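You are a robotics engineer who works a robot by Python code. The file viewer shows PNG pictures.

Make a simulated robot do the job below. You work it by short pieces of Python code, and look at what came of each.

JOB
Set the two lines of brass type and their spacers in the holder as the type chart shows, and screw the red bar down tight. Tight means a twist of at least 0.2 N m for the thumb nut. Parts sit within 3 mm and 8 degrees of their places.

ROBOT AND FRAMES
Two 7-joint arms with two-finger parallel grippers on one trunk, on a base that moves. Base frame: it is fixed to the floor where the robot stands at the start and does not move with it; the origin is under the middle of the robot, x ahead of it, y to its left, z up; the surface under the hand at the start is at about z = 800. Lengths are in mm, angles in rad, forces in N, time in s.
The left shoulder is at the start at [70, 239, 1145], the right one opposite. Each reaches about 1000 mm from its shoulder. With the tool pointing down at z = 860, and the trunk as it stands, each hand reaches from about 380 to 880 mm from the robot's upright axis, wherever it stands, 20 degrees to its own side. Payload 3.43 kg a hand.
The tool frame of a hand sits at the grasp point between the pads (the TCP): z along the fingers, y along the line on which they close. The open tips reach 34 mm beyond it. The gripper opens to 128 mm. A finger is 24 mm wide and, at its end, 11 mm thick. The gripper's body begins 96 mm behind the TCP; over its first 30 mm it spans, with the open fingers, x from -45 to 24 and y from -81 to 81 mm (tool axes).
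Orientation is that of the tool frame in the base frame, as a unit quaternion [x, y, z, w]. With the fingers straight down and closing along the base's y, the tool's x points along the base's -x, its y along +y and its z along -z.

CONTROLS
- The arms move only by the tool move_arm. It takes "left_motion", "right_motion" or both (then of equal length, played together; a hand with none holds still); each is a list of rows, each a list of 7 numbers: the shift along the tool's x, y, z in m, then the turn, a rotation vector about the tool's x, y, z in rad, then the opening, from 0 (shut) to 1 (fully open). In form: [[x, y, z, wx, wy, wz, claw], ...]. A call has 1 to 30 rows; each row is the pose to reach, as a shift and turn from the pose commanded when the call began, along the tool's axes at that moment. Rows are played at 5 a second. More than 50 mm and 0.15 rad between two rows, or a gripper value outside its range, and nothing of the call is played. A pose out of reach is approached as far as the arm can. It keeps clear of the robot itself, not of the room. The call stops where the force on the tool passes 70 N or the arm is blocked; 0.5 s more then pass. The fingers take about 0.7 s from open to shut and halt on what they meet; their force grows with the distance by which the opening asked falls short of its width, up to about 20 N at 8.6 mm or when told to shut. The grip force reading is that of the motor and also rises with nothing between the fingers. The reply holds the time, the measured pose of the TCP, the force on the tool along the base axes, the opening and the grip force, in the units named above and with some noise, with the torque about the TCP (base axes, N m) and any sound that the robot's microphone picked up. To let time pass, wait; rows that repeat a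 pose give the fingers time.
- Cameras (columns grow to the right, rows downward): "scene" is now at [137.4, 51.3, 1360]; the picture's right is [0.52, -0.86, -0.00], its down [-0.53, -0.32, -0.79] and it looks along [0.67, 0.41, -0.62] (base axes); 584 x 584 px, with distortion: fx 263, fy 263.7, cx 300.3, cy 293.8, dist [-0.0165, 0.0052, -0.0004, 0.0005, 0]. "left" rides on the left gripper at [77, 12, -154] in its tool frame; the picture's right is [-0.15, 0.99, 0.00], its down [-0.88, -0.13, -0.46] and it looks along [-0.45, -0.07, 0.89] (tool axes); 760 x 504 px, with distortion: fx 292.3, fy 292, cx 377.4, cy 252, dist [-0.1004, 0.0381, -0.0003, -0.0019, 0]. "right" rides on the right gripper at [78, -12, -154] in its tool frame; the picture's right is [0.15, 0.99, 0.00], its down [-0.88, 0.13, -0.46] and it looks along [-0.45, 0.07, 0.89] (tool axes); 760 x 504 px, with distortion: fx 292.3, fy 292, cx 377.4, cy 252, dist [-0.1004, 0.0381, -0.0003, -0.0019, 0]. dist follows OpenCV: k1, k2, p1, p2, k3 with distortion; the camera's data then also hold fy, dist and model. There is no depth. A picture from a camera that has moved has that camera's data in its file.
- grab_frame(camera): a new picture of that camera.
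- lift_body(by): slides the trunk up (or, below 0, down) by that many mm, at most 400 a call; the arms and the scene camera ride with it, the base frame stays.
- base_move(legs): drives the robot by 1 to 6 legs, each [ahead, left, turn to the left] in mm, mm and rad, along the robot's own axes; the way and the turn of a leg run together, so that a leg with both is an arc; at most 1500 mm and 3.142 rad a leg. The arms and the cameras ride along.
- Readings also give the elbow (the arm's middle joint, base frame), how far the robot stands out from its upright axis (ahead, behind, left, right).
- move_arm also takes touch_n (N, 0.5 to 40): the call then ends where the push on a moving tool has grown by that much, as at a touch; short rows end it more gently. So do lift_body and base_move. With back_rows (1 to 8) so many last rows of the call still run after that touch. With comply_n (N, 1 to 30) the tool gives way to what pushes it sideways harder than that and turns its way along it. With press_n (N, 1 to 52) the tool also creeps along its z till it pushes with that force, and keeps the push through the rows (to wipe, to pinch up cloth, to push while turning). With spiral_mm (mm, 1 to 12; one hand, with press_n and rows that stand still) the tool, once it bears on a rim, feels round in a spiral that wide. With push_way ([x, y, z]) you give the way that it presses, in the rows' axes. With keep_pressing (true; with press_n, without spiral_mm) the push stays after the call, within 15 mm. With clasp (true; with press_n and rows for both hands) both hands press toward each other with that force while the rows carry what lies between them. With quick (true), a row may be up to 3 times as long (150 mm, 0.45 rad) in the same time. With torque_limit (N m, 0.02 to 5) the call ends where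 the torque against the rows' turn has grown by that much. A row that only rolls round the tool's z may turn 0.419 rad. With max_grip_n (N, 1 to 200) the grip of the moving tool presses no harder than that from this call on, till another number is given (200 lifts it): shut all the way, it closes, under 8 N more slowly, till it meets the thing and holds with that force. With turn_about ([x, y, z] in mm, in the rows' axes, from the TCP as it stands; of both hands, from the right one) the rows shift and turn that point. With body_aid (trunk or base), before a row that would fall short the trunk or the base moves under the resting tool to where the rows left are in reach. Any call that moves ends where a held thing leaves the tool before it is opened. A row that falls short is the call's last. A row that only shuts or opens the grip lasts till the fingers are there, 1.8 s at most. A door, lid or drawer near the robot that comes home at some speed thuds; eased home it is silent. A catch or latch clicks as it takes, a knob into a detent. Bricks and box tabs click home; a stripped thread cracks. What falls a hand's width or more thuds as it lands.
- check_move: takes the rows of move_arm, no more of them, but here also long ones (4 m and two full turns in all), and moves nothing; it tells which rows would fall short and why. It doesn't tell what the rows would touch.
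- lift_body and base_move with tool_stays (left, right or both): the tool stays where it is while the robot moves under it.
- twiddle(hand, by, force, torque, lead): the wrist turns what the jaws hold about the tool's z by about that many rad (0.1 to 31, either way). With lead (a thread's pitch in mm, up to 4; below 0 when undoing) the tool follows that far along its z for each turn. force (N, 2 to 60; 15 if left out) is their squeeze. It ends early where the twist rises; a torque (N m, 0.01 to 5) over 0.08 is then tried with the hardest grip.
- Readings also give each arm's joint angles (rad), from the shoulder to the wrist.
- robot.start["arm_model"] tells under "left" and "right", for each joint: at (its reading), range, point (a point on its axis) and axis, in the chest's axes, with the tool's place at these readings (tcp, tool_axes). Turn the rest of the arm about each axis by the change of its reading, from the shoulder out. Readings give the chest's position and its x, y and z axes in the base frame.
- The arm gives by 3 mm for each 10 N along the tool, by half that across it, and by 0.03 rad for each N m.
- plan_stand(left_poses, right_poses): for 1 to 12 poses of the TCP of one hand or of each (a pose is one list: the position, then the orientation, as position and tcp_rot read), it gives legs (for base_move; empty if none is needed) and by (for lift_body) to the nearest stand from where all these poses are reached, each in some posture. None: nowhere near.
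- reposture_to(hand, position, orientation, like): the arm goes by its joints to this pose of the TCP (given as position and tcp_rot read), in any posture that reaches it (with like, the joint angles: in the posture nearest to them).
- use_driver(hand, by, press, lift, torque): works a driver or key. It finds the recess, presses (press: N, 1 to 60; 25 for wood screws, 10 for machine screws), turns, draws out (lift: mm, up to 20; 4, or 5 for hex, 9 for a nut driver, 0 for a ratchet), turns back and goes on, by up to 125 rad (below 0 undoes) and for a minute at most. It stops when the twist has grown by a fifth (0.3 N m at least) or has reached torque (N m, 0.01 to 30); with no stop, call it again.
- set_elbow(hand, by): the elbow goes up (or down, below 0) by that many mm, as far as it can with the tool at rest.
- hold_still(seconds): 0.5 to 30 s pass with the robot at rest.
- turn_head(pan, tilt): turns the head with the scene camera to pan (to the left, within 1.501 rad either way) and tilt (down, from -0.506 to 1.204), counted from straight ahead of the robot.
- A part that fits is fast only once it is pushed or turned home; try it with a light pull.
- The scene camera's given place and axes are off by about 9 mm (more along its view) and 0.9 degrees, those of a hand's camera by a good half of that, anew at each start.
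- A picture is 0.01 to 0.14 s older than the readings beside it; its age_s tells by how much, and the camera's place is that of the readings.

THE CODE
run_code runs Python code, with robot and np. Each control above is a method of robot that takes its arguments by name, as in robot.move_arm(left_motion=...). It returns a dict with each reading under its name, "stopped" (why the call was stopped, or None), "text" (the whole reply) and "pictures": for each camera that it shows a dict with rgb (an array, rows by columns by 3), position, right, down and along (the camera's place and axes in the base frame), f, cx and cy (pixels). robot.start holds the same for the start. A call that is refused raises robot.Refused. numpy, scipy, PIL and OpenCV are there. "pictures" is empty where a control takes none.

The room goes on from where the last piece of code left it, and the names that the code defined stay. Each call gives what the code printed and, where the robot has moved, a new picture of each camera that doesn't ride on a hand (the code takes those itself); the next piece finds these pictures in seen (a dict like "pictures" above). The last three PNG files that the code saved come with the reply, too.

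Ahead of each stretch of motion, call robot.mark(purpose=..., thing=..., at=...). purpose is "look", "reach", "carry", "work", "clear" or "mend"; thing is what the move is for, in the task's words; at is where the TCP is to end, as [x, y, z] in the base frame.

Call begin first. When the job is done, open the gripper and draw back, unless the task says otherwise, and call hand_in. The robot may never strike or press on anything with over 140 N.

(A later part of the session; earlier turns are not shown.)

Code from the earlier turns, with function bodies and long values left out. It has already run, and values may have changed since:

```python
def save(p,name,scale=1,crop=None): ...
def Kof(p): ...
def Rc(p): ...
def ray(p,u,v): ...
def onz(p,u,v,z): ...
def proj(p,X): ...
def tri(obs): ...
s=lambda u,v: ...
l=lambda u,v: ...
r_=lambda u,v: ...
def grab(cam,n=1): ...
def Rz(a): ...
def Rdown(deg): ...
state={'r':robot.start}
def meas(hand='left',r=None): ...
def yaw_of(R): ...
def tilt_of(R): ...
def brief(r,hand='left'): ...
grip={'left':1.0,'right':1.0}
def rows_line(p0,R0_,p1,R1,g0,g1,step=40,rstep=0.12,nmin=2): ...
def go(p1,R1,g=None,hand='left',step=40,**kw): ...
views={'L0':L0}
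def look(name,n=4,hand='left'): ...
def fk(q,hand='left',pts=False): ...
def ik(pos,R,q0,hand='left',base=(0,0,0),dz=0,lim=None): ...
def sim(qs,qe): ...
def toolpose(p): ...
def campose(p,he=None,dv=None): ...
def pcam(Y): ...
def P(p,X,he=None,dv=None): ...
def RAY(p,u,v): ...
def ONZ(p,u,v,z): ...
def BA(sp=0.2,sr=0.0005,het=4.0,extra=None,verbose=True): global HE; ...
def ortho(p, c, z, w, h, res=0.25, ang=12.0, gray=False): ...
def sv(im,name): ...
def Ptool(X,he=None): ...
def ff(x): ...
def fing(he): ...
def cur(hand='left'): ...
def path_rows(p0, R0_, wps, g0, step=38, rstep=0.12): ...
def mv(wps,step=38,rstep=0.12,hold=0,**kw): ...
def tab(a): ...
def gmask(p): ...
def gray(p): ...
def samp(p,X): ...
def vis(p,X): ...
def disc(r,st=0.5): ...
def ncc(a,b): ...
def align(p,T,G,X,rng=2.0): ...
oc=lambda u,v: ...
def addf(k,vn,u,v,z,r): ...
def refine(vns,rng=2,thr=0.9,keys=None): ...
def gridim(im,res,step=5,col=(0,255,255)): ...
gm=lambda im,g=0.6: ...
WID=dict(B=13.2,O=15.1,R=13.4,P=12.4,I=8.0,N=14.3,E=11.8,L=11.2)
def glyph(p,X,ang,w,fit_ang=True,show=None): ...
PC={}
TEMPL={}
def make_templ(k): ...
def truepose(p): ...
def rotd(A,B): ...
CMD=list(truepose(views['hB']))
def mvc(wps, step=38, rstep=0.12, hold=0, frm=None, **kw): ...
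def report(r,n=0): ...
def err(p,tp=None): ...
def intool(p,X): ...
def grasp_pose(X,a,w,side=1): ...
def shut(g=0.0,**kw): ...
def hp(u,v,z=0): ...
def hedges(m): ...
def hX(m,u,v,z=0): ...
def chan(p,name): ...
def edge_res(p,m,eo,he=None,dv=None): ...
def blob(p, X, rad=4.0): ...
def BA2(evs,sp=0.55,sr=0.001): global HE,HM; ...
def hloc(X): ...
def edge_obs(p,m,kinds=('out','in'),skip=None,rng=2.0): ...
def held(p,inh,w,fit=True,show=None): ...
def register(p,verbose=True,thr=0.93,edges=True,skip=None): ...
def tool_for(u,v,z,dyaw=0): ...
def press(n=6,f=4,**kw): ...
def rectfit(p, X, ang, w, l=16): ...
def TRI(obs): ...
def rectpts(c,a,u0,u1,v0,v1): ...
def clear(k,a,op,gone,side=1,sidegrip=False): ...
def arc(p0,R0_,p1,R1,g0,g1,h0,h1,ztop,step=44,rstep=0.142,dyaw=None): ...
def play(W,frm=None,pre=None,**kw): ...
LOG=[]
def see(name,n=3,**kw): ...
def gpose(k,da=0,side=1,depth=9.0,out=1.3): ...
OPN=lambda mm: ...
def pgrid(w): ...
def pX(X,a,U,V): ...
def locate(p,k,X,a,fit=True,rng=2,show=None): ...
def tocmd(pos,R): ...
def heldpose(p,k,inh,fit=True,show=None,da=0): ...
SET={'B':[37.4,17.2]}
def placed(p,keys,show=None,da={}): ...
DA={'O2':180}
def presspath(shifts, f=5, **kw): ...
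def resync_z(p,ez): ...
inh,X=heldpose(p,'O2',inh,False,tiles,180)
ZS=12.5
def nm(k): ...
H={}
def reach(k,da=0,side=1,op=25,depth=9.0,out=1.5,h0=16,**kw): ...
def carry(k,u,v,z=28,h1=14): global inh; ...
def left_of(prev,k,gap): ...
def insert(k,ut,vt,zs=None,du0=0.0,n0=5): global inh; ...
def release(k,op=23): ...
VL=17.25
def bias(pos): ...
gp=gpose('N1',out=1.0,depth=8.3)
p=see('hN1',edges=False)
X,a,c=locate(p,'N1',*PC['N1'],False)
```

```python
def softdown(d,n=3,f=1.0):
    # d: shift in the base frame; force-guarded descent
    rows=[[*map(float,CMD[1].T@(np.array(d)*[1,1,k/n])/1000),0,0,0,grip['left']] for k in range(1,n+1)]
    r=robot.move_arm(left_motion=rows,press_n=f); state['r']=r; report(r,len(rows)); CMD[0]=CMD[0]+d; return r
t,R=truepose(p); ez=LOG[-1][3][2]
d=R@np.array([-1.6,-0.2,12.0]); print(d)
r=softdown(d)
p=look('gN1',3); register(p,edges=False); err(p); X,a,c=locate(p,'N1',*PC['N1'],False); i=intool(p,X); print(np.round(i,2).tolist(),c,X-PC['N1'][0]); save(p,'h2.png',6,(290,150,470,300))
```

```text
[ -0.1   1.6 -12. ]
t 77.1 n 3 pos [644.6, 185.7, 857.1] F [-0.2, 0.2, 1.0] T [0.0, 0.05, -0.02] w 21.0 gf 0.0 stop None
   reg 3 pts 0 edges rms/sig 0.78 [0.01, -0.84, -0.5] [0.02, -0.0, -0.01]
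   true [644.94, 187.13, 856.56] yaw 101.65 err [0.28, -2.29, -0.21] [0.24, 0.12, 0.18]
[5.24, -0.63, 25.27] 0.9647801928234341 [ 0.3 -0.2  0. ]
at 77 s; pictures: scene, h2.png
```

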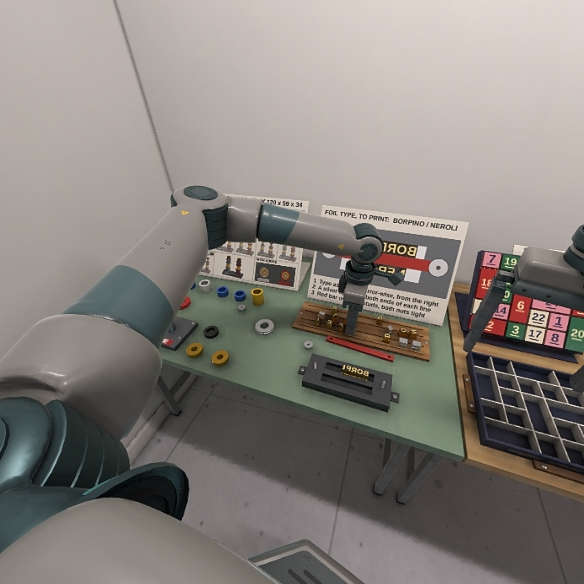

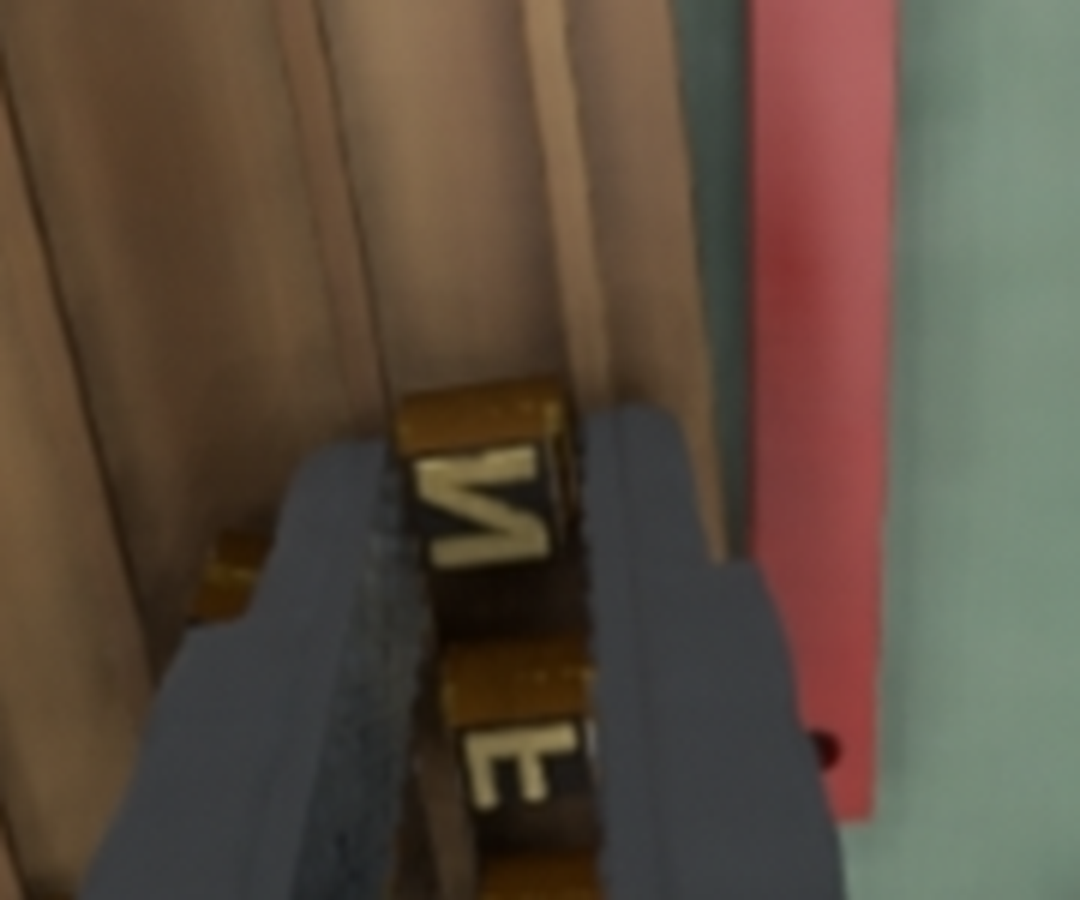

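```python
CMD[0][2]-=1.67; H['inh']=i.copy()
p=carry('N1',left_of('I1','N1',2.6),VL)
```

```text
t 77.7 n 1 pos [644.2, 185.8, 857.4] F [0.4, -1.0, 2.3] T [-0.04, 0.03, 0.0] w 15.2 gf 19.9 stop None
t 80.0 n 9 pos [503.8, 165.2, 877.1] F [0.3, -0.9, 0.1] T [0.01, -0.02, 0.04] w 15.2 gf 20.0 stop None
   reg 10 pts 101 edges rms/sig 0.64 [-1.47, -0.51, -1.54] [-0.03, 0.05, 0.06]
   true [503.42, 166.15, 877.28] yaw 101.76 err [-1.81, -2.72, 1.64] [0.21, 0.16, 0.37]
   held N1 in tool [5.23, 0.45, 25.27] dyaw -0.4 ncc 0.92 holder [-24.78, 14.5, 29.08]
   set B [39.08, 17.17] yaw -0.2 ncc 0.98
   set O2 [24.95, 17.33] yaw 2.8 ncc 0.99
   set R1 [10.9, 17.34] yaw 0.7 ncc 0.98
   set P [-2.32, 17.8] yaw -0.4 ncc 0.99
   set I1 [-13.04, 17.7] yaw 0.3 ncc 0.99
at 80 s; pictures: scene, h2.png
```

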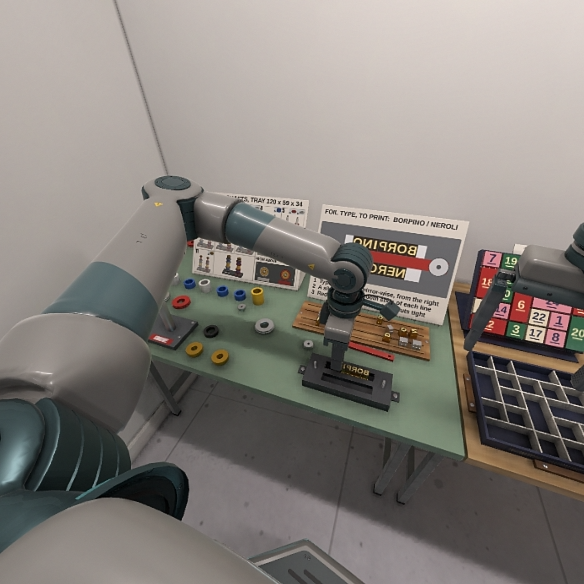

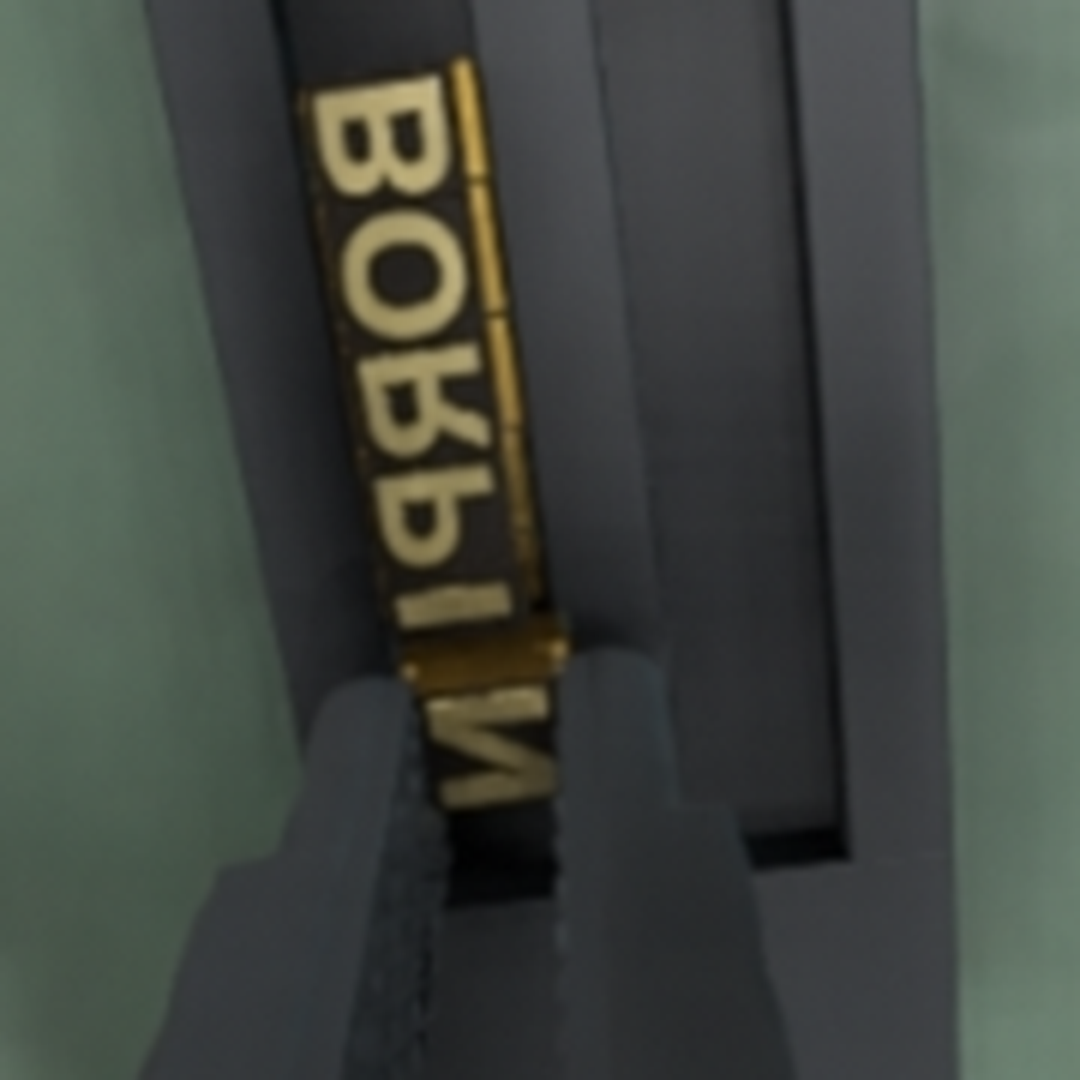

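```python
WID['I']=9.0
def bias(pos):
    n=len(LOG); w=np.array([0.45**(n-1-i)+0.06*0.93**(n-1-i) for i,l in enumerate(LOG)]); wr=np.array([0.9**(n-i) for i in range(n)])
    return (w@np.array([l[3] for l in LOG]))/w.sum(),(wr@np.array([l[4] for l in LOG]))/wr.sum()
H['at'][1]+=0.25   # sideways corrections have been running a little long
insert('N1',-25.15,VL,du0=-1.0)
release('N1'); reach('O1',out=1.3,depth=8.5); p=carry('O1',left_of('N1','O1',4.0),VL)
```

```text
t 82.9 n 14 pos [505.4, 165.2, 861.2] F [-0.5, 0.7, 5.3] T [0.04, 0.03, 0.0] w 15.1 gf 20.0 stop None
   reg 8 pts 96 edges rms/sig 0.70 [-0.39, 0.01, -0.42] [-0.03, 0.02, 0.04]
   true [505.81, 167.04, 861.19] yaw 101.77 err [-1.72, -3.09, 3.38] [0.2, 0.18, 0.38]
   held N1 in tool [5.12, 0.41, 25.27] dyaw -0.3 ncc 0.94 holder [-25.28, 17.05, 13.0]
t 83.7 n 2 pos [504.9, 165.6, 861.3] F [-0.4, 0.4, -0.2] T [-0.04, -0.01, 0.04] w 23.0 gf 0.0 stop None
t 86.2 n 10 pos [721.5, 131.4, 857.4] F [0.2, 1.1, -0.4] T [0.0, 0.01, 0.01] w 24.3 gf 0.0 stop None
   reg 4 pts 0 edges rms/sig 0.50 [0.49, -0.55, -0.24] [0.0, 0.0, -0.02]
   true [720.75, 132.78, 856.81] yaw 101.53 err [-1.59, -2.88, 1.21] [0.22, 0.09, 0.07]
   piece O1 moved [0.02, 0.08, 0.0] ncc 0.98 in tool [4.57, -1.07, 25.52] stick-out 0.12
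t 86.8 n 1 pos [721.7, 131.7, 857.8] F [1.8, 0.4, 2.0] T [0.0, -0.05, 0.04] w 15.2 gf 19.9 stop None
t 89.6 n 11 pos [501.6, 182.4, 876.2] F [0.7, 0.0, 0.0] T [0.02, -0.05, 0.0] w 15.2 gf 20.0 stop None
   reg 8 pts 103 edges rms/sig 0.74 [-0.52, -0.48, 0.2] [0.0, 0.0, 0.08]
   true [502.23, 183.94, 876.26] yaw 101.60 err [-1.02, -2.93, 0.94] [0.22, 0.36, 0.17]
   held O1 in tool [4.79, 0.45, 25.52] dyaw 0.0 ncc 0.93 holder [-42.89, 16.8, 27.82]
   set B [38.93, 17.21] yaw 0.2 ncc 0.98
   set O2 [24.78, 17.38] yaw 1.4 ncc 0.99
   set R1 [10.74, 17.42] yaw 0.6 ncc 0.99
   set P [-2.45, 17.86] yaw 0.4 ncc 0.99
   set I1 [-13.25, 17.77] yaw 0.4 ncc 0.99
   set N1 [-25.67, 17.37] yaw -0.5 ncc 0.98
at 90 s; pictures: scene, q.png, h2.png
```

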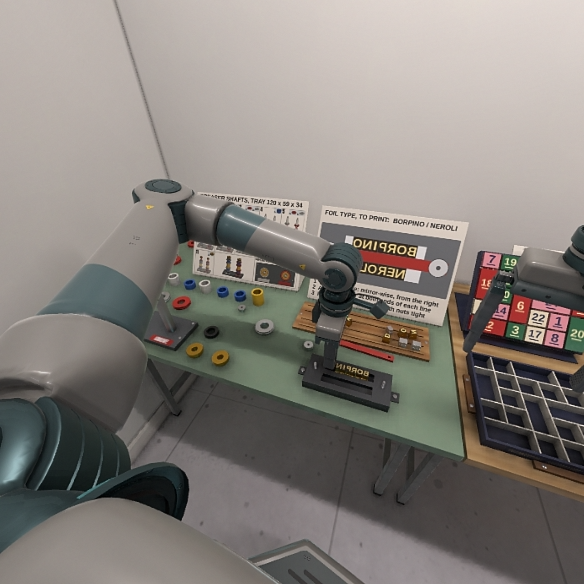

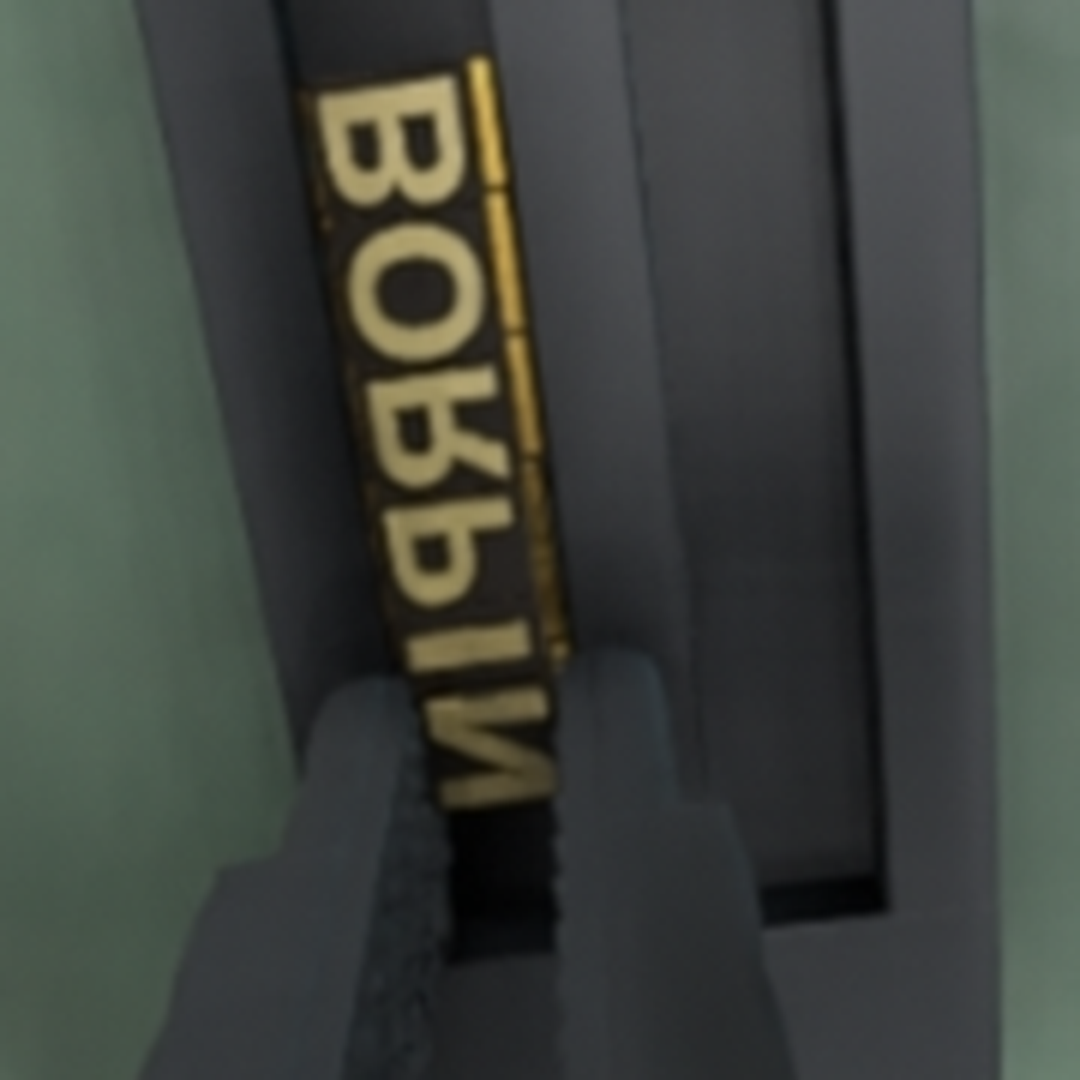

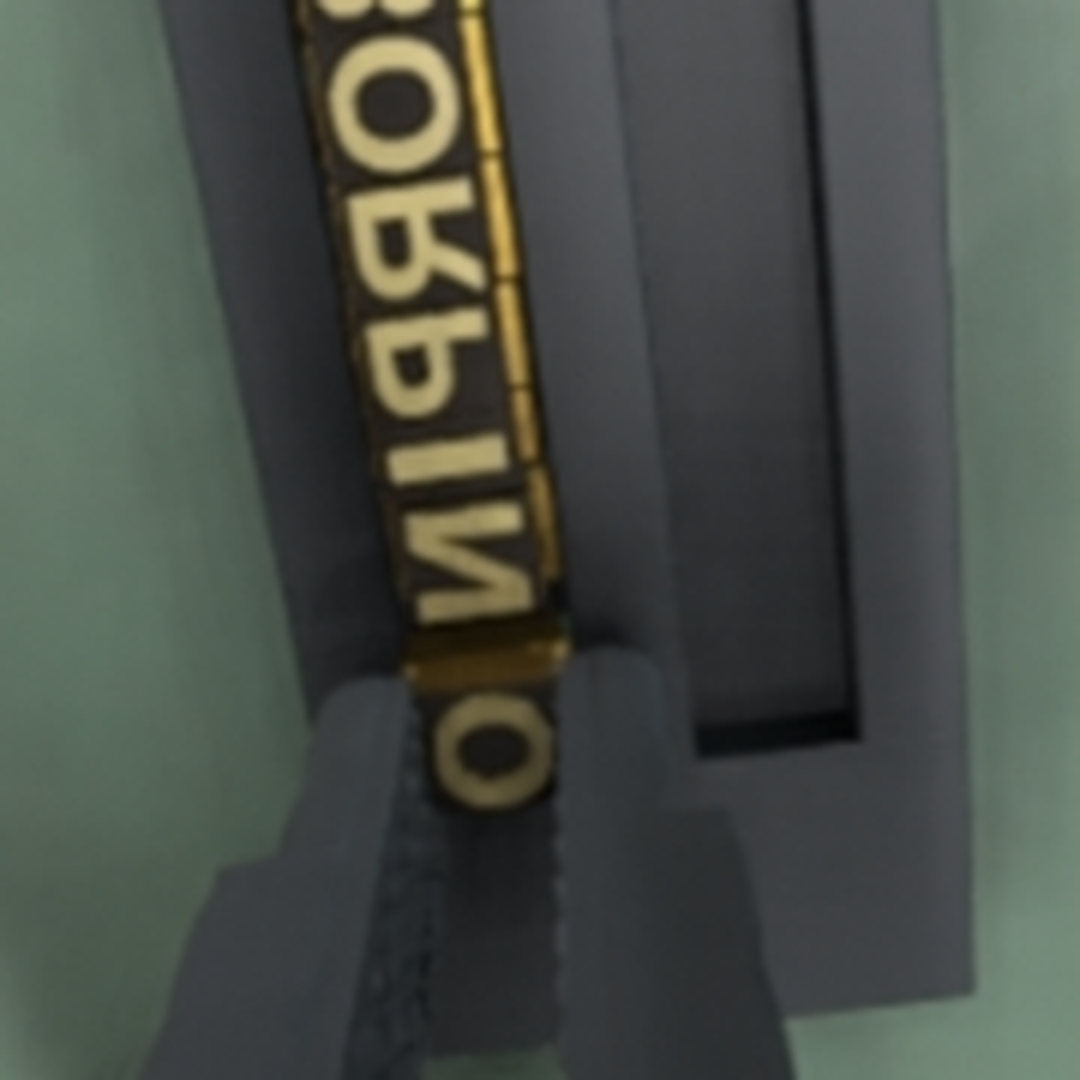

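```python
insert('O1',-39.9,VL)
release('O1')
k='N2'; gp=gpose(k,90,1,8.5,WID['N']/2-12); TEMPL.pop(k,None); DA[k]=90
robot.mark(purpose='reach',thing=nm(k),at=gp[0].round().tolist())
r=play(arc(*CMD,*tocmd(*gp),grip['left'],OPN(23),16,17,900))
p=see('g'+k,edges=False); X,a,c=locate(p,k,*PC[k],False); i=intool(p,X); print(np.round(i,2).tolist(),c,X-PC[k][0]); save(p,'h2.png',6,(290,150,470,300))
```

```text
t 92.3 n 13 pos [501.3, 180.6, 861.6] F [0.3, 1.6, 5.4] T [0.04, 0.05, -0.03] w 15.1 gf 19.5 stop None
   reg 8 pts 98 edges rms/sig 0.66 [-1.14, -0.85, 0.46] [-0.11, 0.05, 0.06]
   true [503.12, 180.47, 861.26] yaw 101.58 err [-1.26, -3.17, 2.71] [0.29, 0.33, 0.15]
   held O1 in tool [4.79, 0.43, 25.52] dyaw 0.0 ncc 0.92 holder [-39.35, 17.01, 12.81]
t 93.0 n 2 pos [501.6, 177.5, 860.9] F [0.8, -0.7, 0.2] T [0.0, 0.01, 0.0] w 23.1 gf 0.0 stop None
t 96.2 n 11 pos [712.4, 29.8, 855.9] F [0.3, -0.3, -0.7] T [0.0, -0.01, -0.01] w 23.1 gf 0.1 stop None
   reg 2 pts 0 edges rms/sig 0.20 [-0.07, -0.26, -0.07] [0.0, 0.01, -0.0]
   true [714.55, 31.17, 855.69] yaw 115.19 err [-2.65, -2.92, -0.12] [0.26, 0.1, -0.04]
[0.1, -1.88, 24.41] 0.9638236928080657 [0.  0.1 0. ]
at 96 s; pictures: scene, q.png, h2.png
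```

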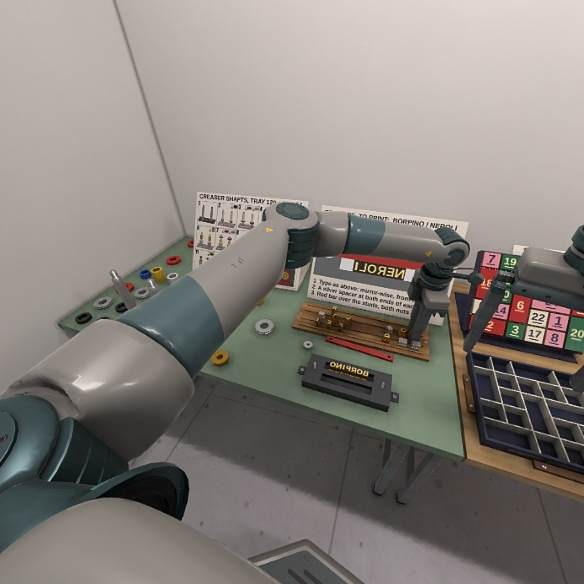

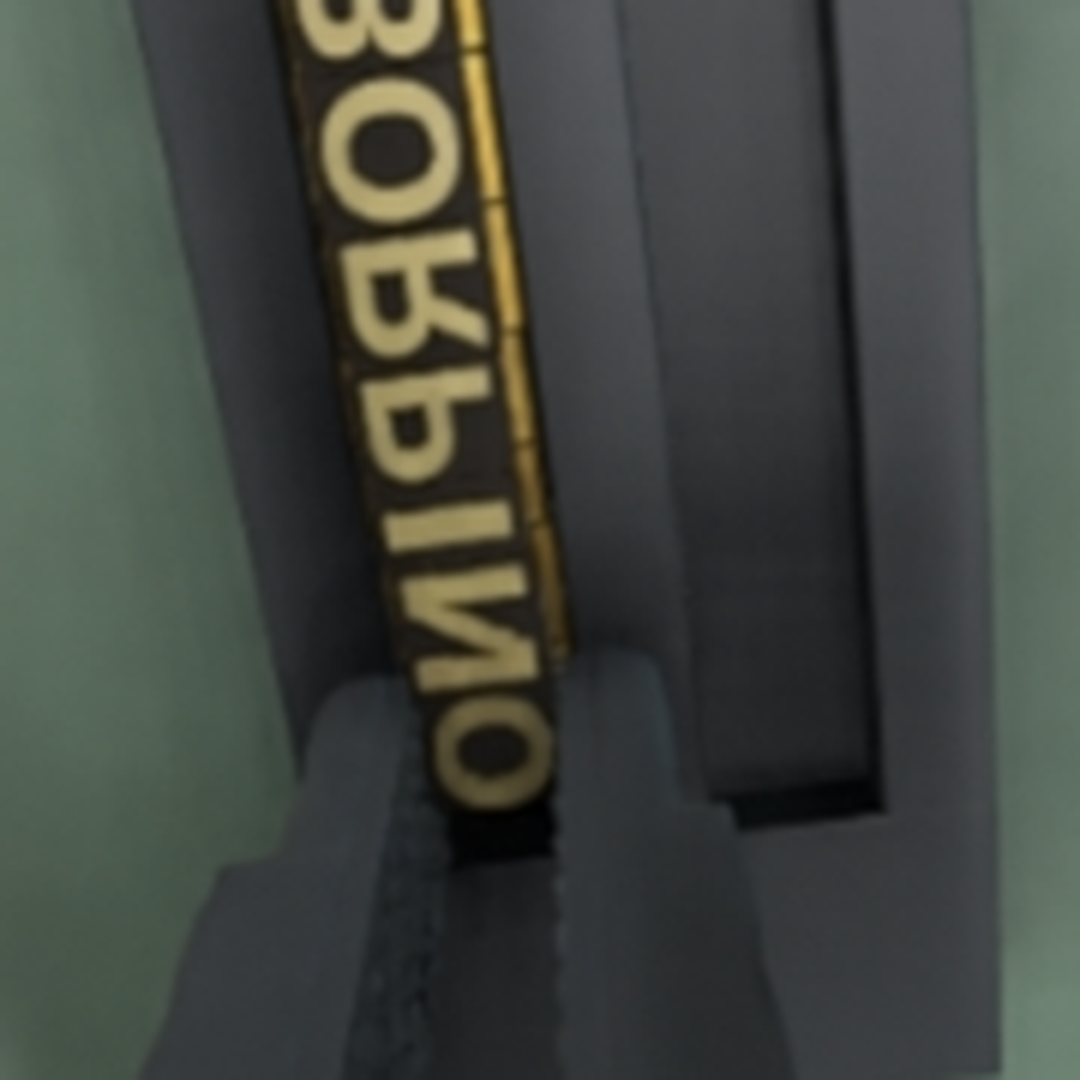

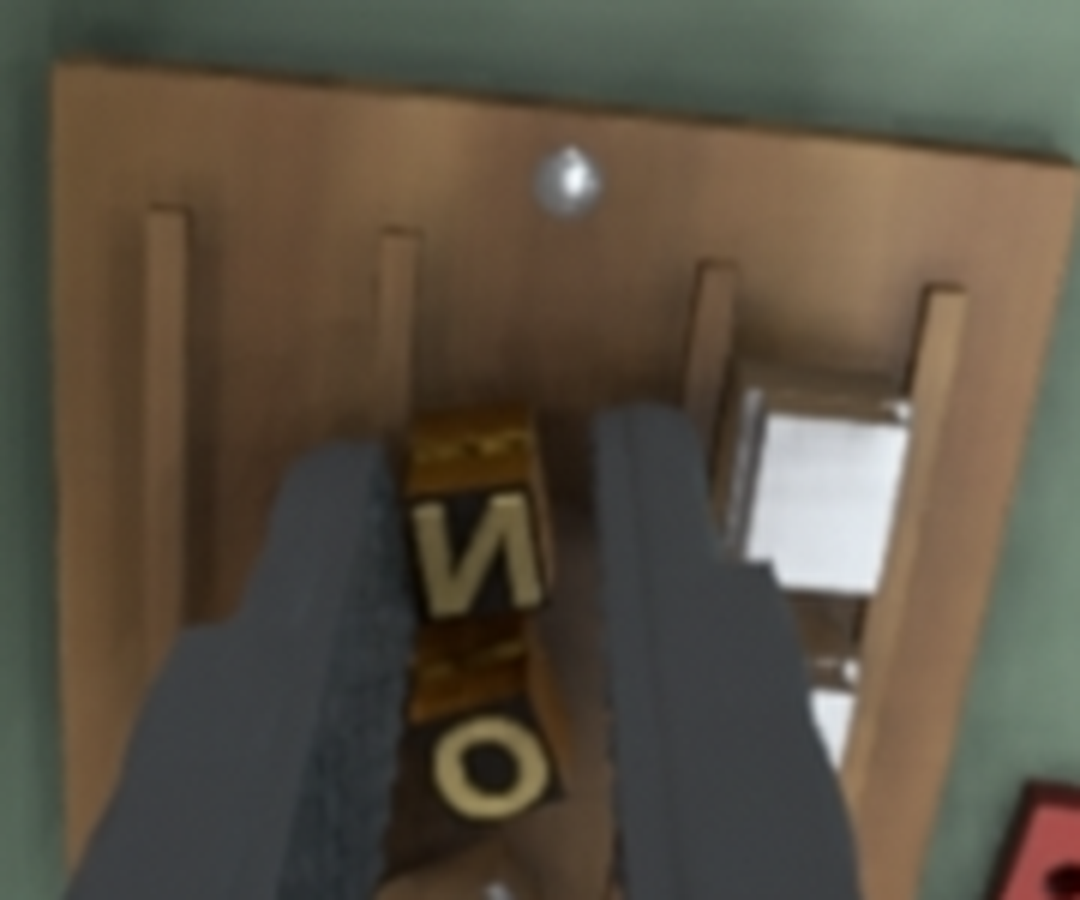

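```python
r=shut(); print(r['left_grip_width'])
inh=i.copy(); inh[1]=0.35; t1=tool_for(29,-VL,28.5,90)
robot.mark(purpose='carry',thing=nm(k),at=(t1[0]+[0,0,-15.5]).round().tolist())
r=play(arc(*CMD,*tocmd(*t1),0,0,28,14,915))
p=see('p'+k); tiles=[]; inh,X=heldpose(p,k,inh,True,tiles,90); H['at']=hloc(X); H['ez']=LOG[-1][3][2]
placed(p,list(SET)); save(p,'h2.png',5,(230,130,500,320))
```

```text
t 96.8 n 1 pos [715.9, 30.4, 856.8] F [-0.5, -0.6, 0.7] T [0.0, 0.02, 0.02] w 13.2 gf 19.4 stop None
13.2
t 100.5 n 14 pos [484.0, 102.3, 877.2] F [0.1, 0.8, -0.2] T [-0.04, 0.0, 0.02] w 13.2 gf 20.0 stop None
   reg 2 pts 97 edges rms/sig 1.74 [-0.79, -0.68, 0.55] [-0.0, 0.04, 0.04]
   true [483.5, 102.97, 876.68] yaw -168.60 err [-1.69, -1.6, 1.32] [0.14, -0.09, -0.07]
   held N2 in tool [1.6, 0.77, 24.41] dyaw 1.0 ncc 0.73 holder [28.7, -15.64, 29.36]
   set B [39.06, 17.25] yaw -0.3 ncc 0.99
   set O2 [25.0, 17.44] yaw -2.0 ncc 0.99
   set R1 [10.94, 17.48] yaw 0.2 ncc 0.98
   set P [-2.23, 17.9] yaw -0.2 ncc 0.99
   set I1 [-13.05, 17.89] yaw -0.3 ncc 0.99
   set N1 [-24.78, 17.45] yaw 0.1 ncc 0.98
   set O1 [-39.55, 17.14] yaw -4.0 ncc 0.99
at 101 s; pictures: scene, h2.png
```

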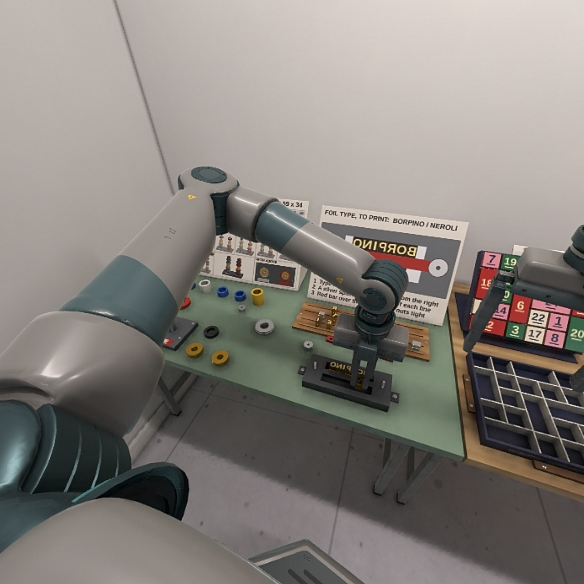

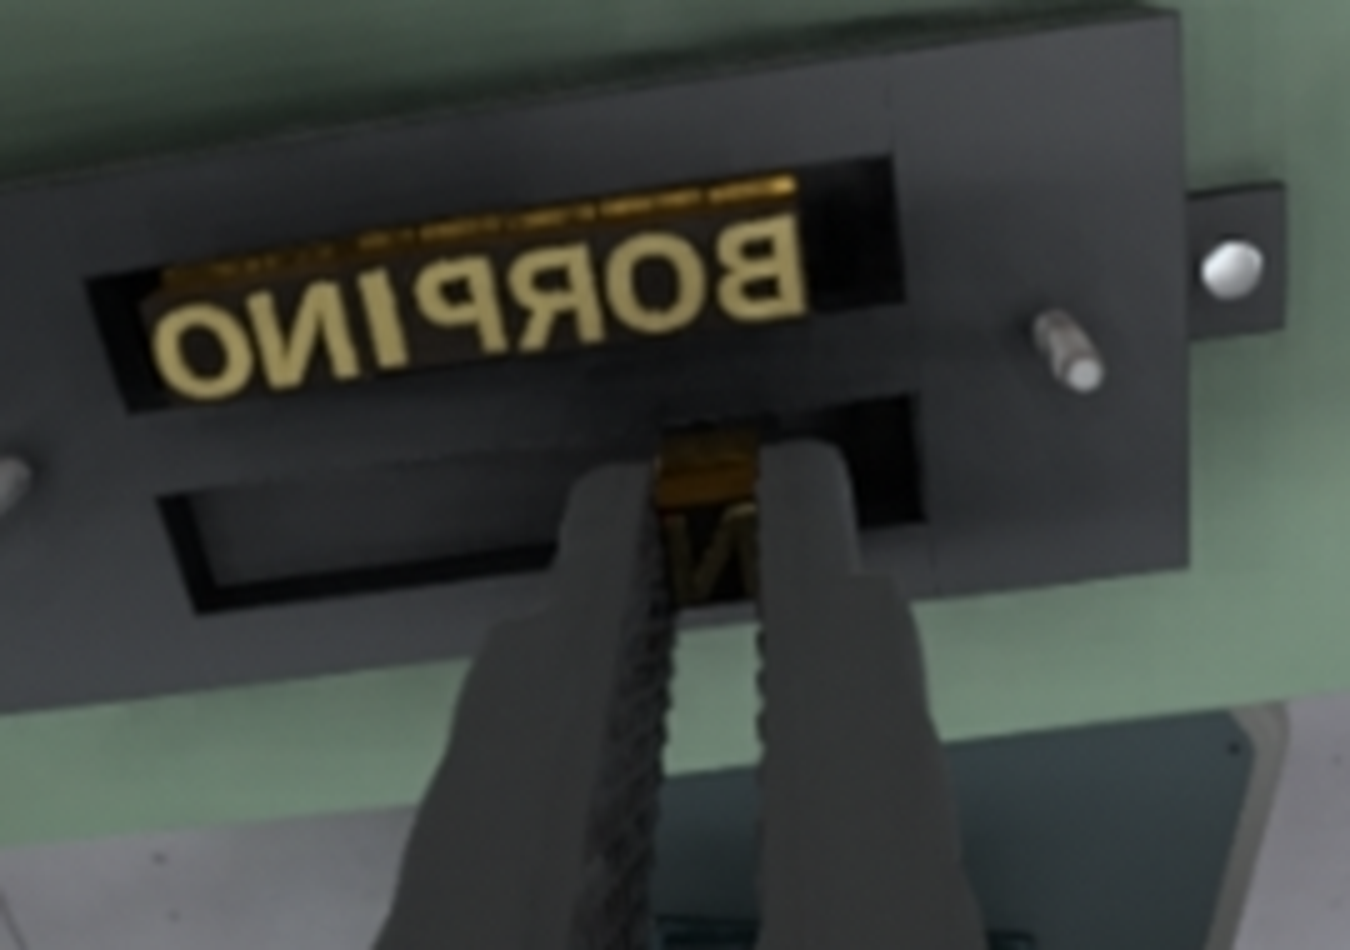

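```python
p=look('pN2b',10); p['dv']=views['pN2']['dv']; t,R=truepose(p)
tiles=[]
for q,i0 in((views['gN2'],np.array([0.1,-1.88,24.41])),(p,np.array([0.1,0.35,24.41]))):
    tt,RR=truepose(q); im=ortho(q,tt+RR@i0,(tt+RR@i0)[2],30,44,0.05,yaw_of(RR)-180)
    im=im/np.percentile(im[200:700,200:400],99)*255; tiles.append(gridim(gm(im,0.8),0.05))
sv(np.hstack(tiles),'t.png')
```

```text
at 101 s; pictures: t.png
```

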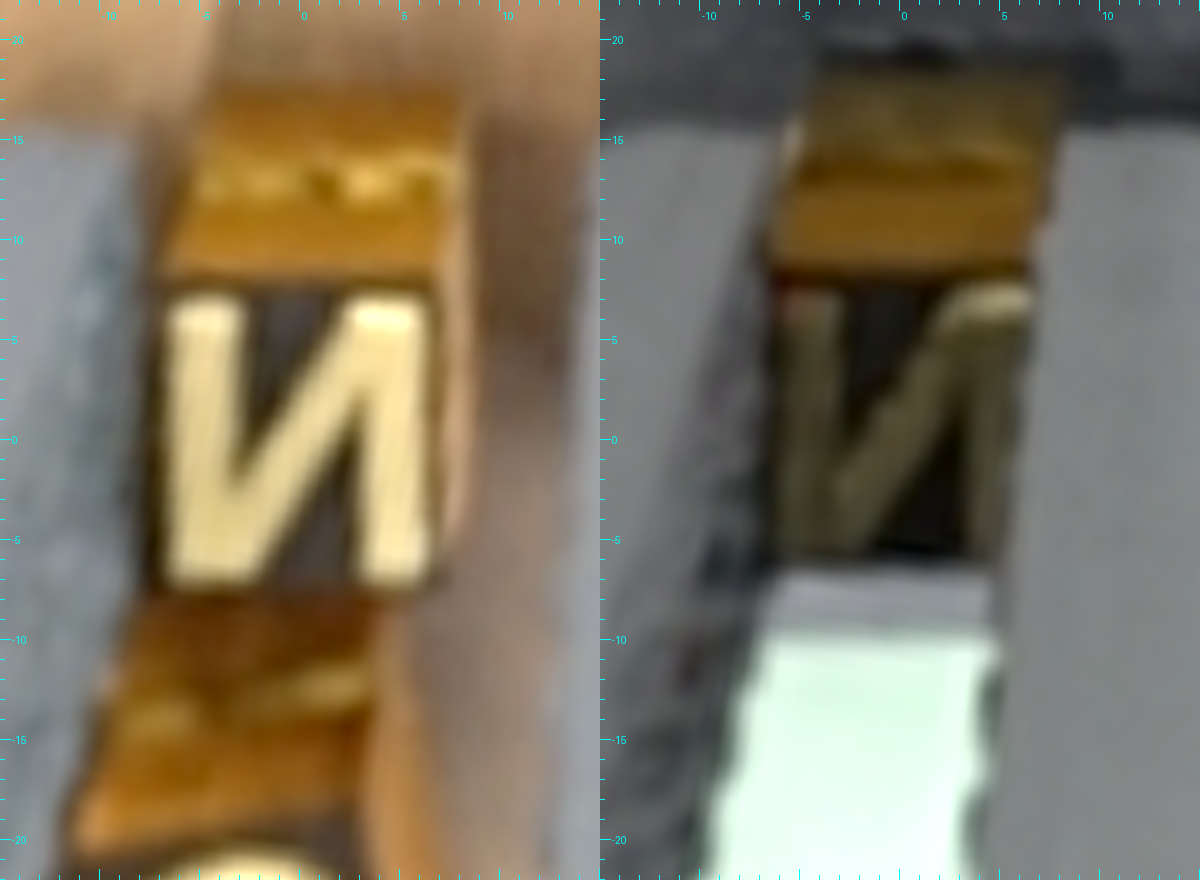

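```python
inh=np.array([0.9,0.35,24.41]); at=hloc(t+R@inh); print(at)
r=presspath([(0,-17.3-at[1])]*14)
p=look('qN2',3); register(p); resync_z(p,H['ez']); err(p); t,R=truepose(p); at=hloc(t+R@inh); print(at); save(p,'q.png',5,(230,130,500,320))
```

```text
[ 28.3 -16.3  29.4]
t 103.5 n 14 pos [483.3, 99.9, 859.9] F [2.3, -0.1, 4.9] T [-0.03, 0.03, -0.01] w 13.2 gf 20.1 stop None
   reg 2 pts 81 edges rms/sig 1.56 [0.49, -0.81, 0.26] [0.01, 0.0, 0.03]
   true [482.96, 101.61, 860.11] yaw -168.61 err [-1.3, -2.77, 2.94] [0.03, -0.12, -0.07]
[ 29.5 -17.2  12.8]
at 104 s; pictures: scene, q.png
```

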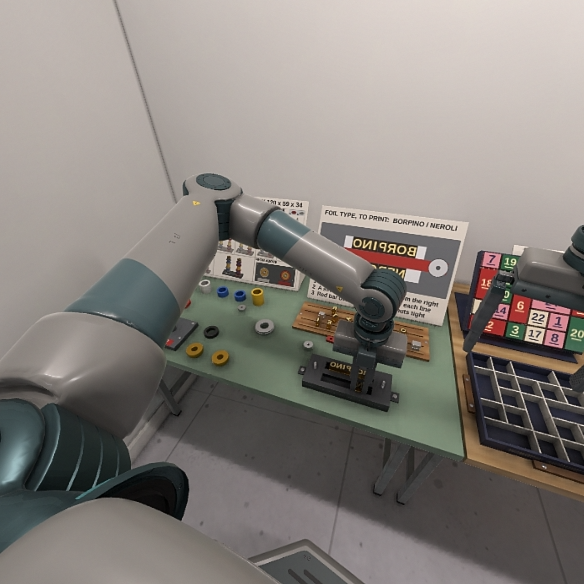

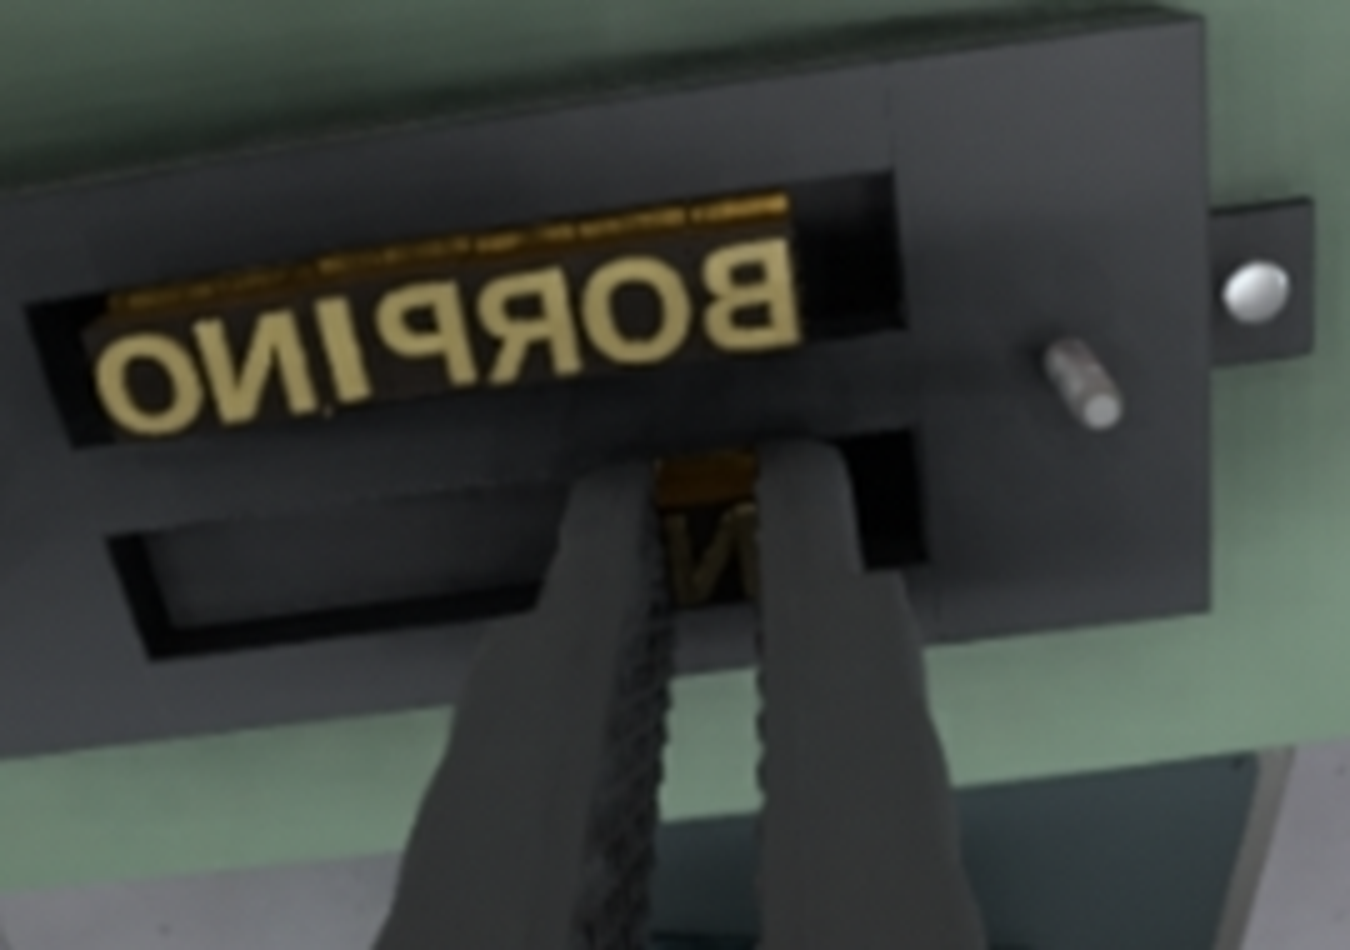

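```python
SET['N2']=[29.5,-17.2]; DA['N2']=180-360   # template turn of this N in the holder
DA['N2']=0
for kk in ('B','O2','R1'):   # set letters serve as landmarks for now
    pass
release('N2',21); reach('E',out=1.5,depth=8.5,op=22.5); p=carry('E',left_of('N2','E',3.8),-VL)
```

```text
t 104.3 n 2 pos [483.3, 100.2, 860.2] F [0.8, 0.3, -0.1] T [0.01, 0.01, 0.0] w 20.4 gf 0.1 stop None
t 107.8 n 15 pos [631.6, 254.1, 856.3] F [0.4, -0.7, -0.2] T [0.0, 0.01, -0.01] w 21.9 gf 0.0 stop None
   reg 3 pts 0 edges rms/sig 0.16 [0.28, -0.56, 0.23] [0.0, -0.0, -0.0]
   true [631.57, 255.75, 856.52] yaw 101.75 err [-1.05, -2.6, 0.57] [0.04, 0.14, 0.21]
   piece E moved [0.06, -0.12, 0.0] ncc 0.98 in tool [6.88, 0.2, 25.25] stick-out 0.78
t 108.3 n 1 pos [631.7, 253.9, 856.2] F [-0.6, 0.3, -0.1] T [-0.04, 0.01, 0.0] w 15.1 gf 20.4 stop None
t 110.8 n 10 pos [479.1, 121.5, 878.2] F [-0.2, -0.4, -0.7] T [0.01, 0.07, -0.01] w 15.1 gf 20.7 stop None
   reg 8 pts 77 edges rms/sig 1.40 [-0.92, -0.47, -0.76] [0.03, 0.01, 0.06]
   true [479.47, 123.24, 877.69] yaw 101.81 err [-1.07, -3.53, 2.21] [0.02, 0.19, 0.32]
   held E in tool [6.62, 0.49, 25.25] dyaw -0.0 ncc 0.96 holder [13.89, -17.7, 29.54]
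   set B [39.07, 17.14] yaw 0.1 ncc 0.99
   set O2 [24.96, 17.29] yaw 0.3 ncc 0.99
   set N2 [29.62, -17.72] yaw -0.6 ncc 0.97
at 111 s; pictures: scene, h2.png
```

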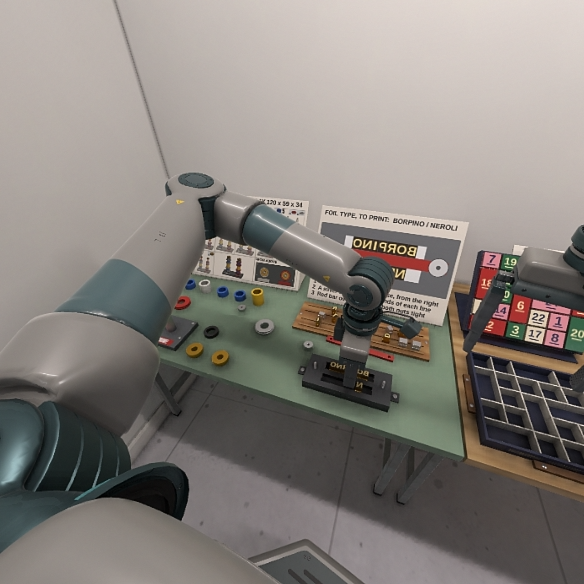

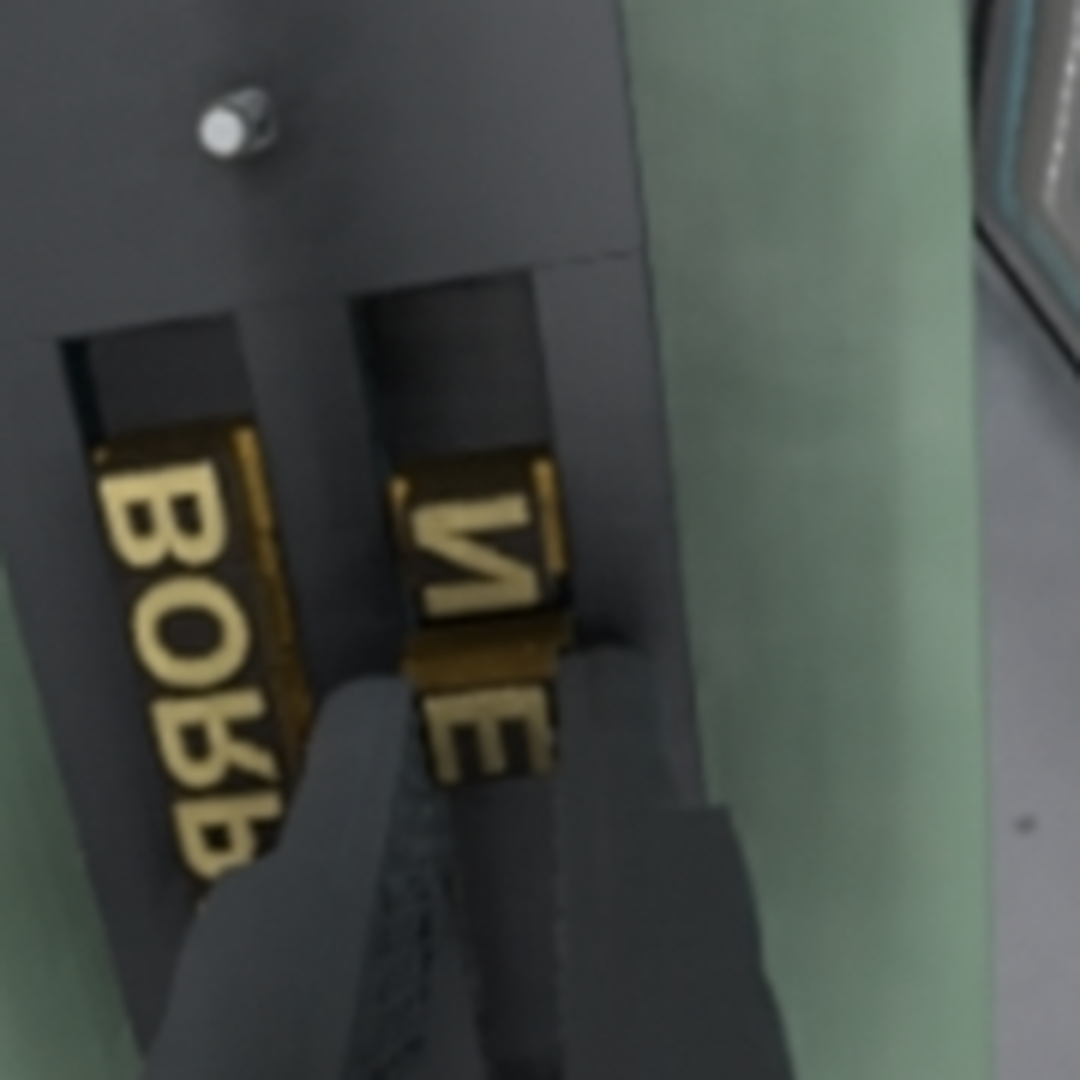

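```python
def skipf(u,v,kind):
    if kind!='in': return False
    us=[s[0] for s in SET.values() if s[1]*v>0]
    return bool(us) and min(us)-24<u<max(us)+14
_reg=register
def register(p,**kw): kw.setdefault('skip',skipf); return _reg(p,**kw)
insert('E',16.3,-VL)
release('E'); reach('R2',out=1.5,depth=8.5,op=22); p=carry('R2',left_of('E','R2',3.8),-VL)
```

```text
t 113.7 n 14 pos [480.2, 119.4, 860.5] F [0.1, 2.1, 5.0] T [0.02, 0.0, -0.01] w 15.1 gf 20.2 stop None
   reg 4 pts 51 edges rms/sig 0.67 [-0.41, 0.58, -0.76] [0.04, 0.02, 0.09]
   true [480.6, 120.59, 860.83] yaw 101.78 err [-0.95, -3.52, 3.86] [0.06, 0.12, 0.3]
   held E in tool [6.45, 0.49, 25.25] dyaw -0.2 ncc 0.97 holder [16.53, -17.11, 12.68]
t 114.5 n 2 pos [481.2, 119.8, 859.9] F [0.2, -0.3, 0.1] T [0.0, 0.0, 0.0] w 23.1 gf 0.1 stop None
t 117.2 n 11 pos [695.0, 264.8, 858.1] F [-0.1, 1.0, 0.4] T [-0.01, 0.03, -0.02] w 22.0 gf 0.2 stop None
   reg 4 pts 0 edges rms/sig 0.88 [-0.22, -1.19, -0.35] [-0.0, 0.01, 0.04]
   true [695.38, 266.49, 857.97] yaw 101.50 err [0.24, -4.3, 2.51] [0.17, 0.13, -0.02]
   piece R2 moved [0.08, -0.08, 0.0] ncc 0.98 in tool [4.97, 0.81, 26.68] stick-out -0.33
t 117.8 n 1 pos [695.1, 264.6, 858.6] F [-0.3, 0.2, -0.6] T [-0.01, 0.0, 0.0] w 15.1 gf 19.8 stop None
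t 120.7 n 12 pos [475.7, 134.2, 878.2] F [-0.1, 0.2, -0.3] T [-0.02, 0.0, 0.03] w 15.1 gf 20.2 stop None
   reg 4 pts 59 edges rms/sig 0.53 [0.14, -0.83, -0.35] [0.03, 0.02, 0.03]
   true [476.73, 134.89, 877.45] yaw 101.62 err [-0.94, -3.35, 1.6] [0.11, 0.26, 0.13]
   held R2 in tool [5.29, 0.45, 26.68] dyaw -1.5 ncc 0.93 holder [0.55, -18.03, 27.85]
   set B [39.01, 17.23] yaw -0.2 ncc 0.99
   set O2 [24.87, 17.81] yaw 3.4 ncc 0.99
   set R1 [10.79, 17.86] yaw 0.8 ncc 0.98
   set N2 [29.7, -17.67] yaw -0.3 ncc 0.98
   set E [16.39, -17.04] yaw -0.1 ncc 0.99
at 121 s; pictures: scene, q.png, h2.png
```

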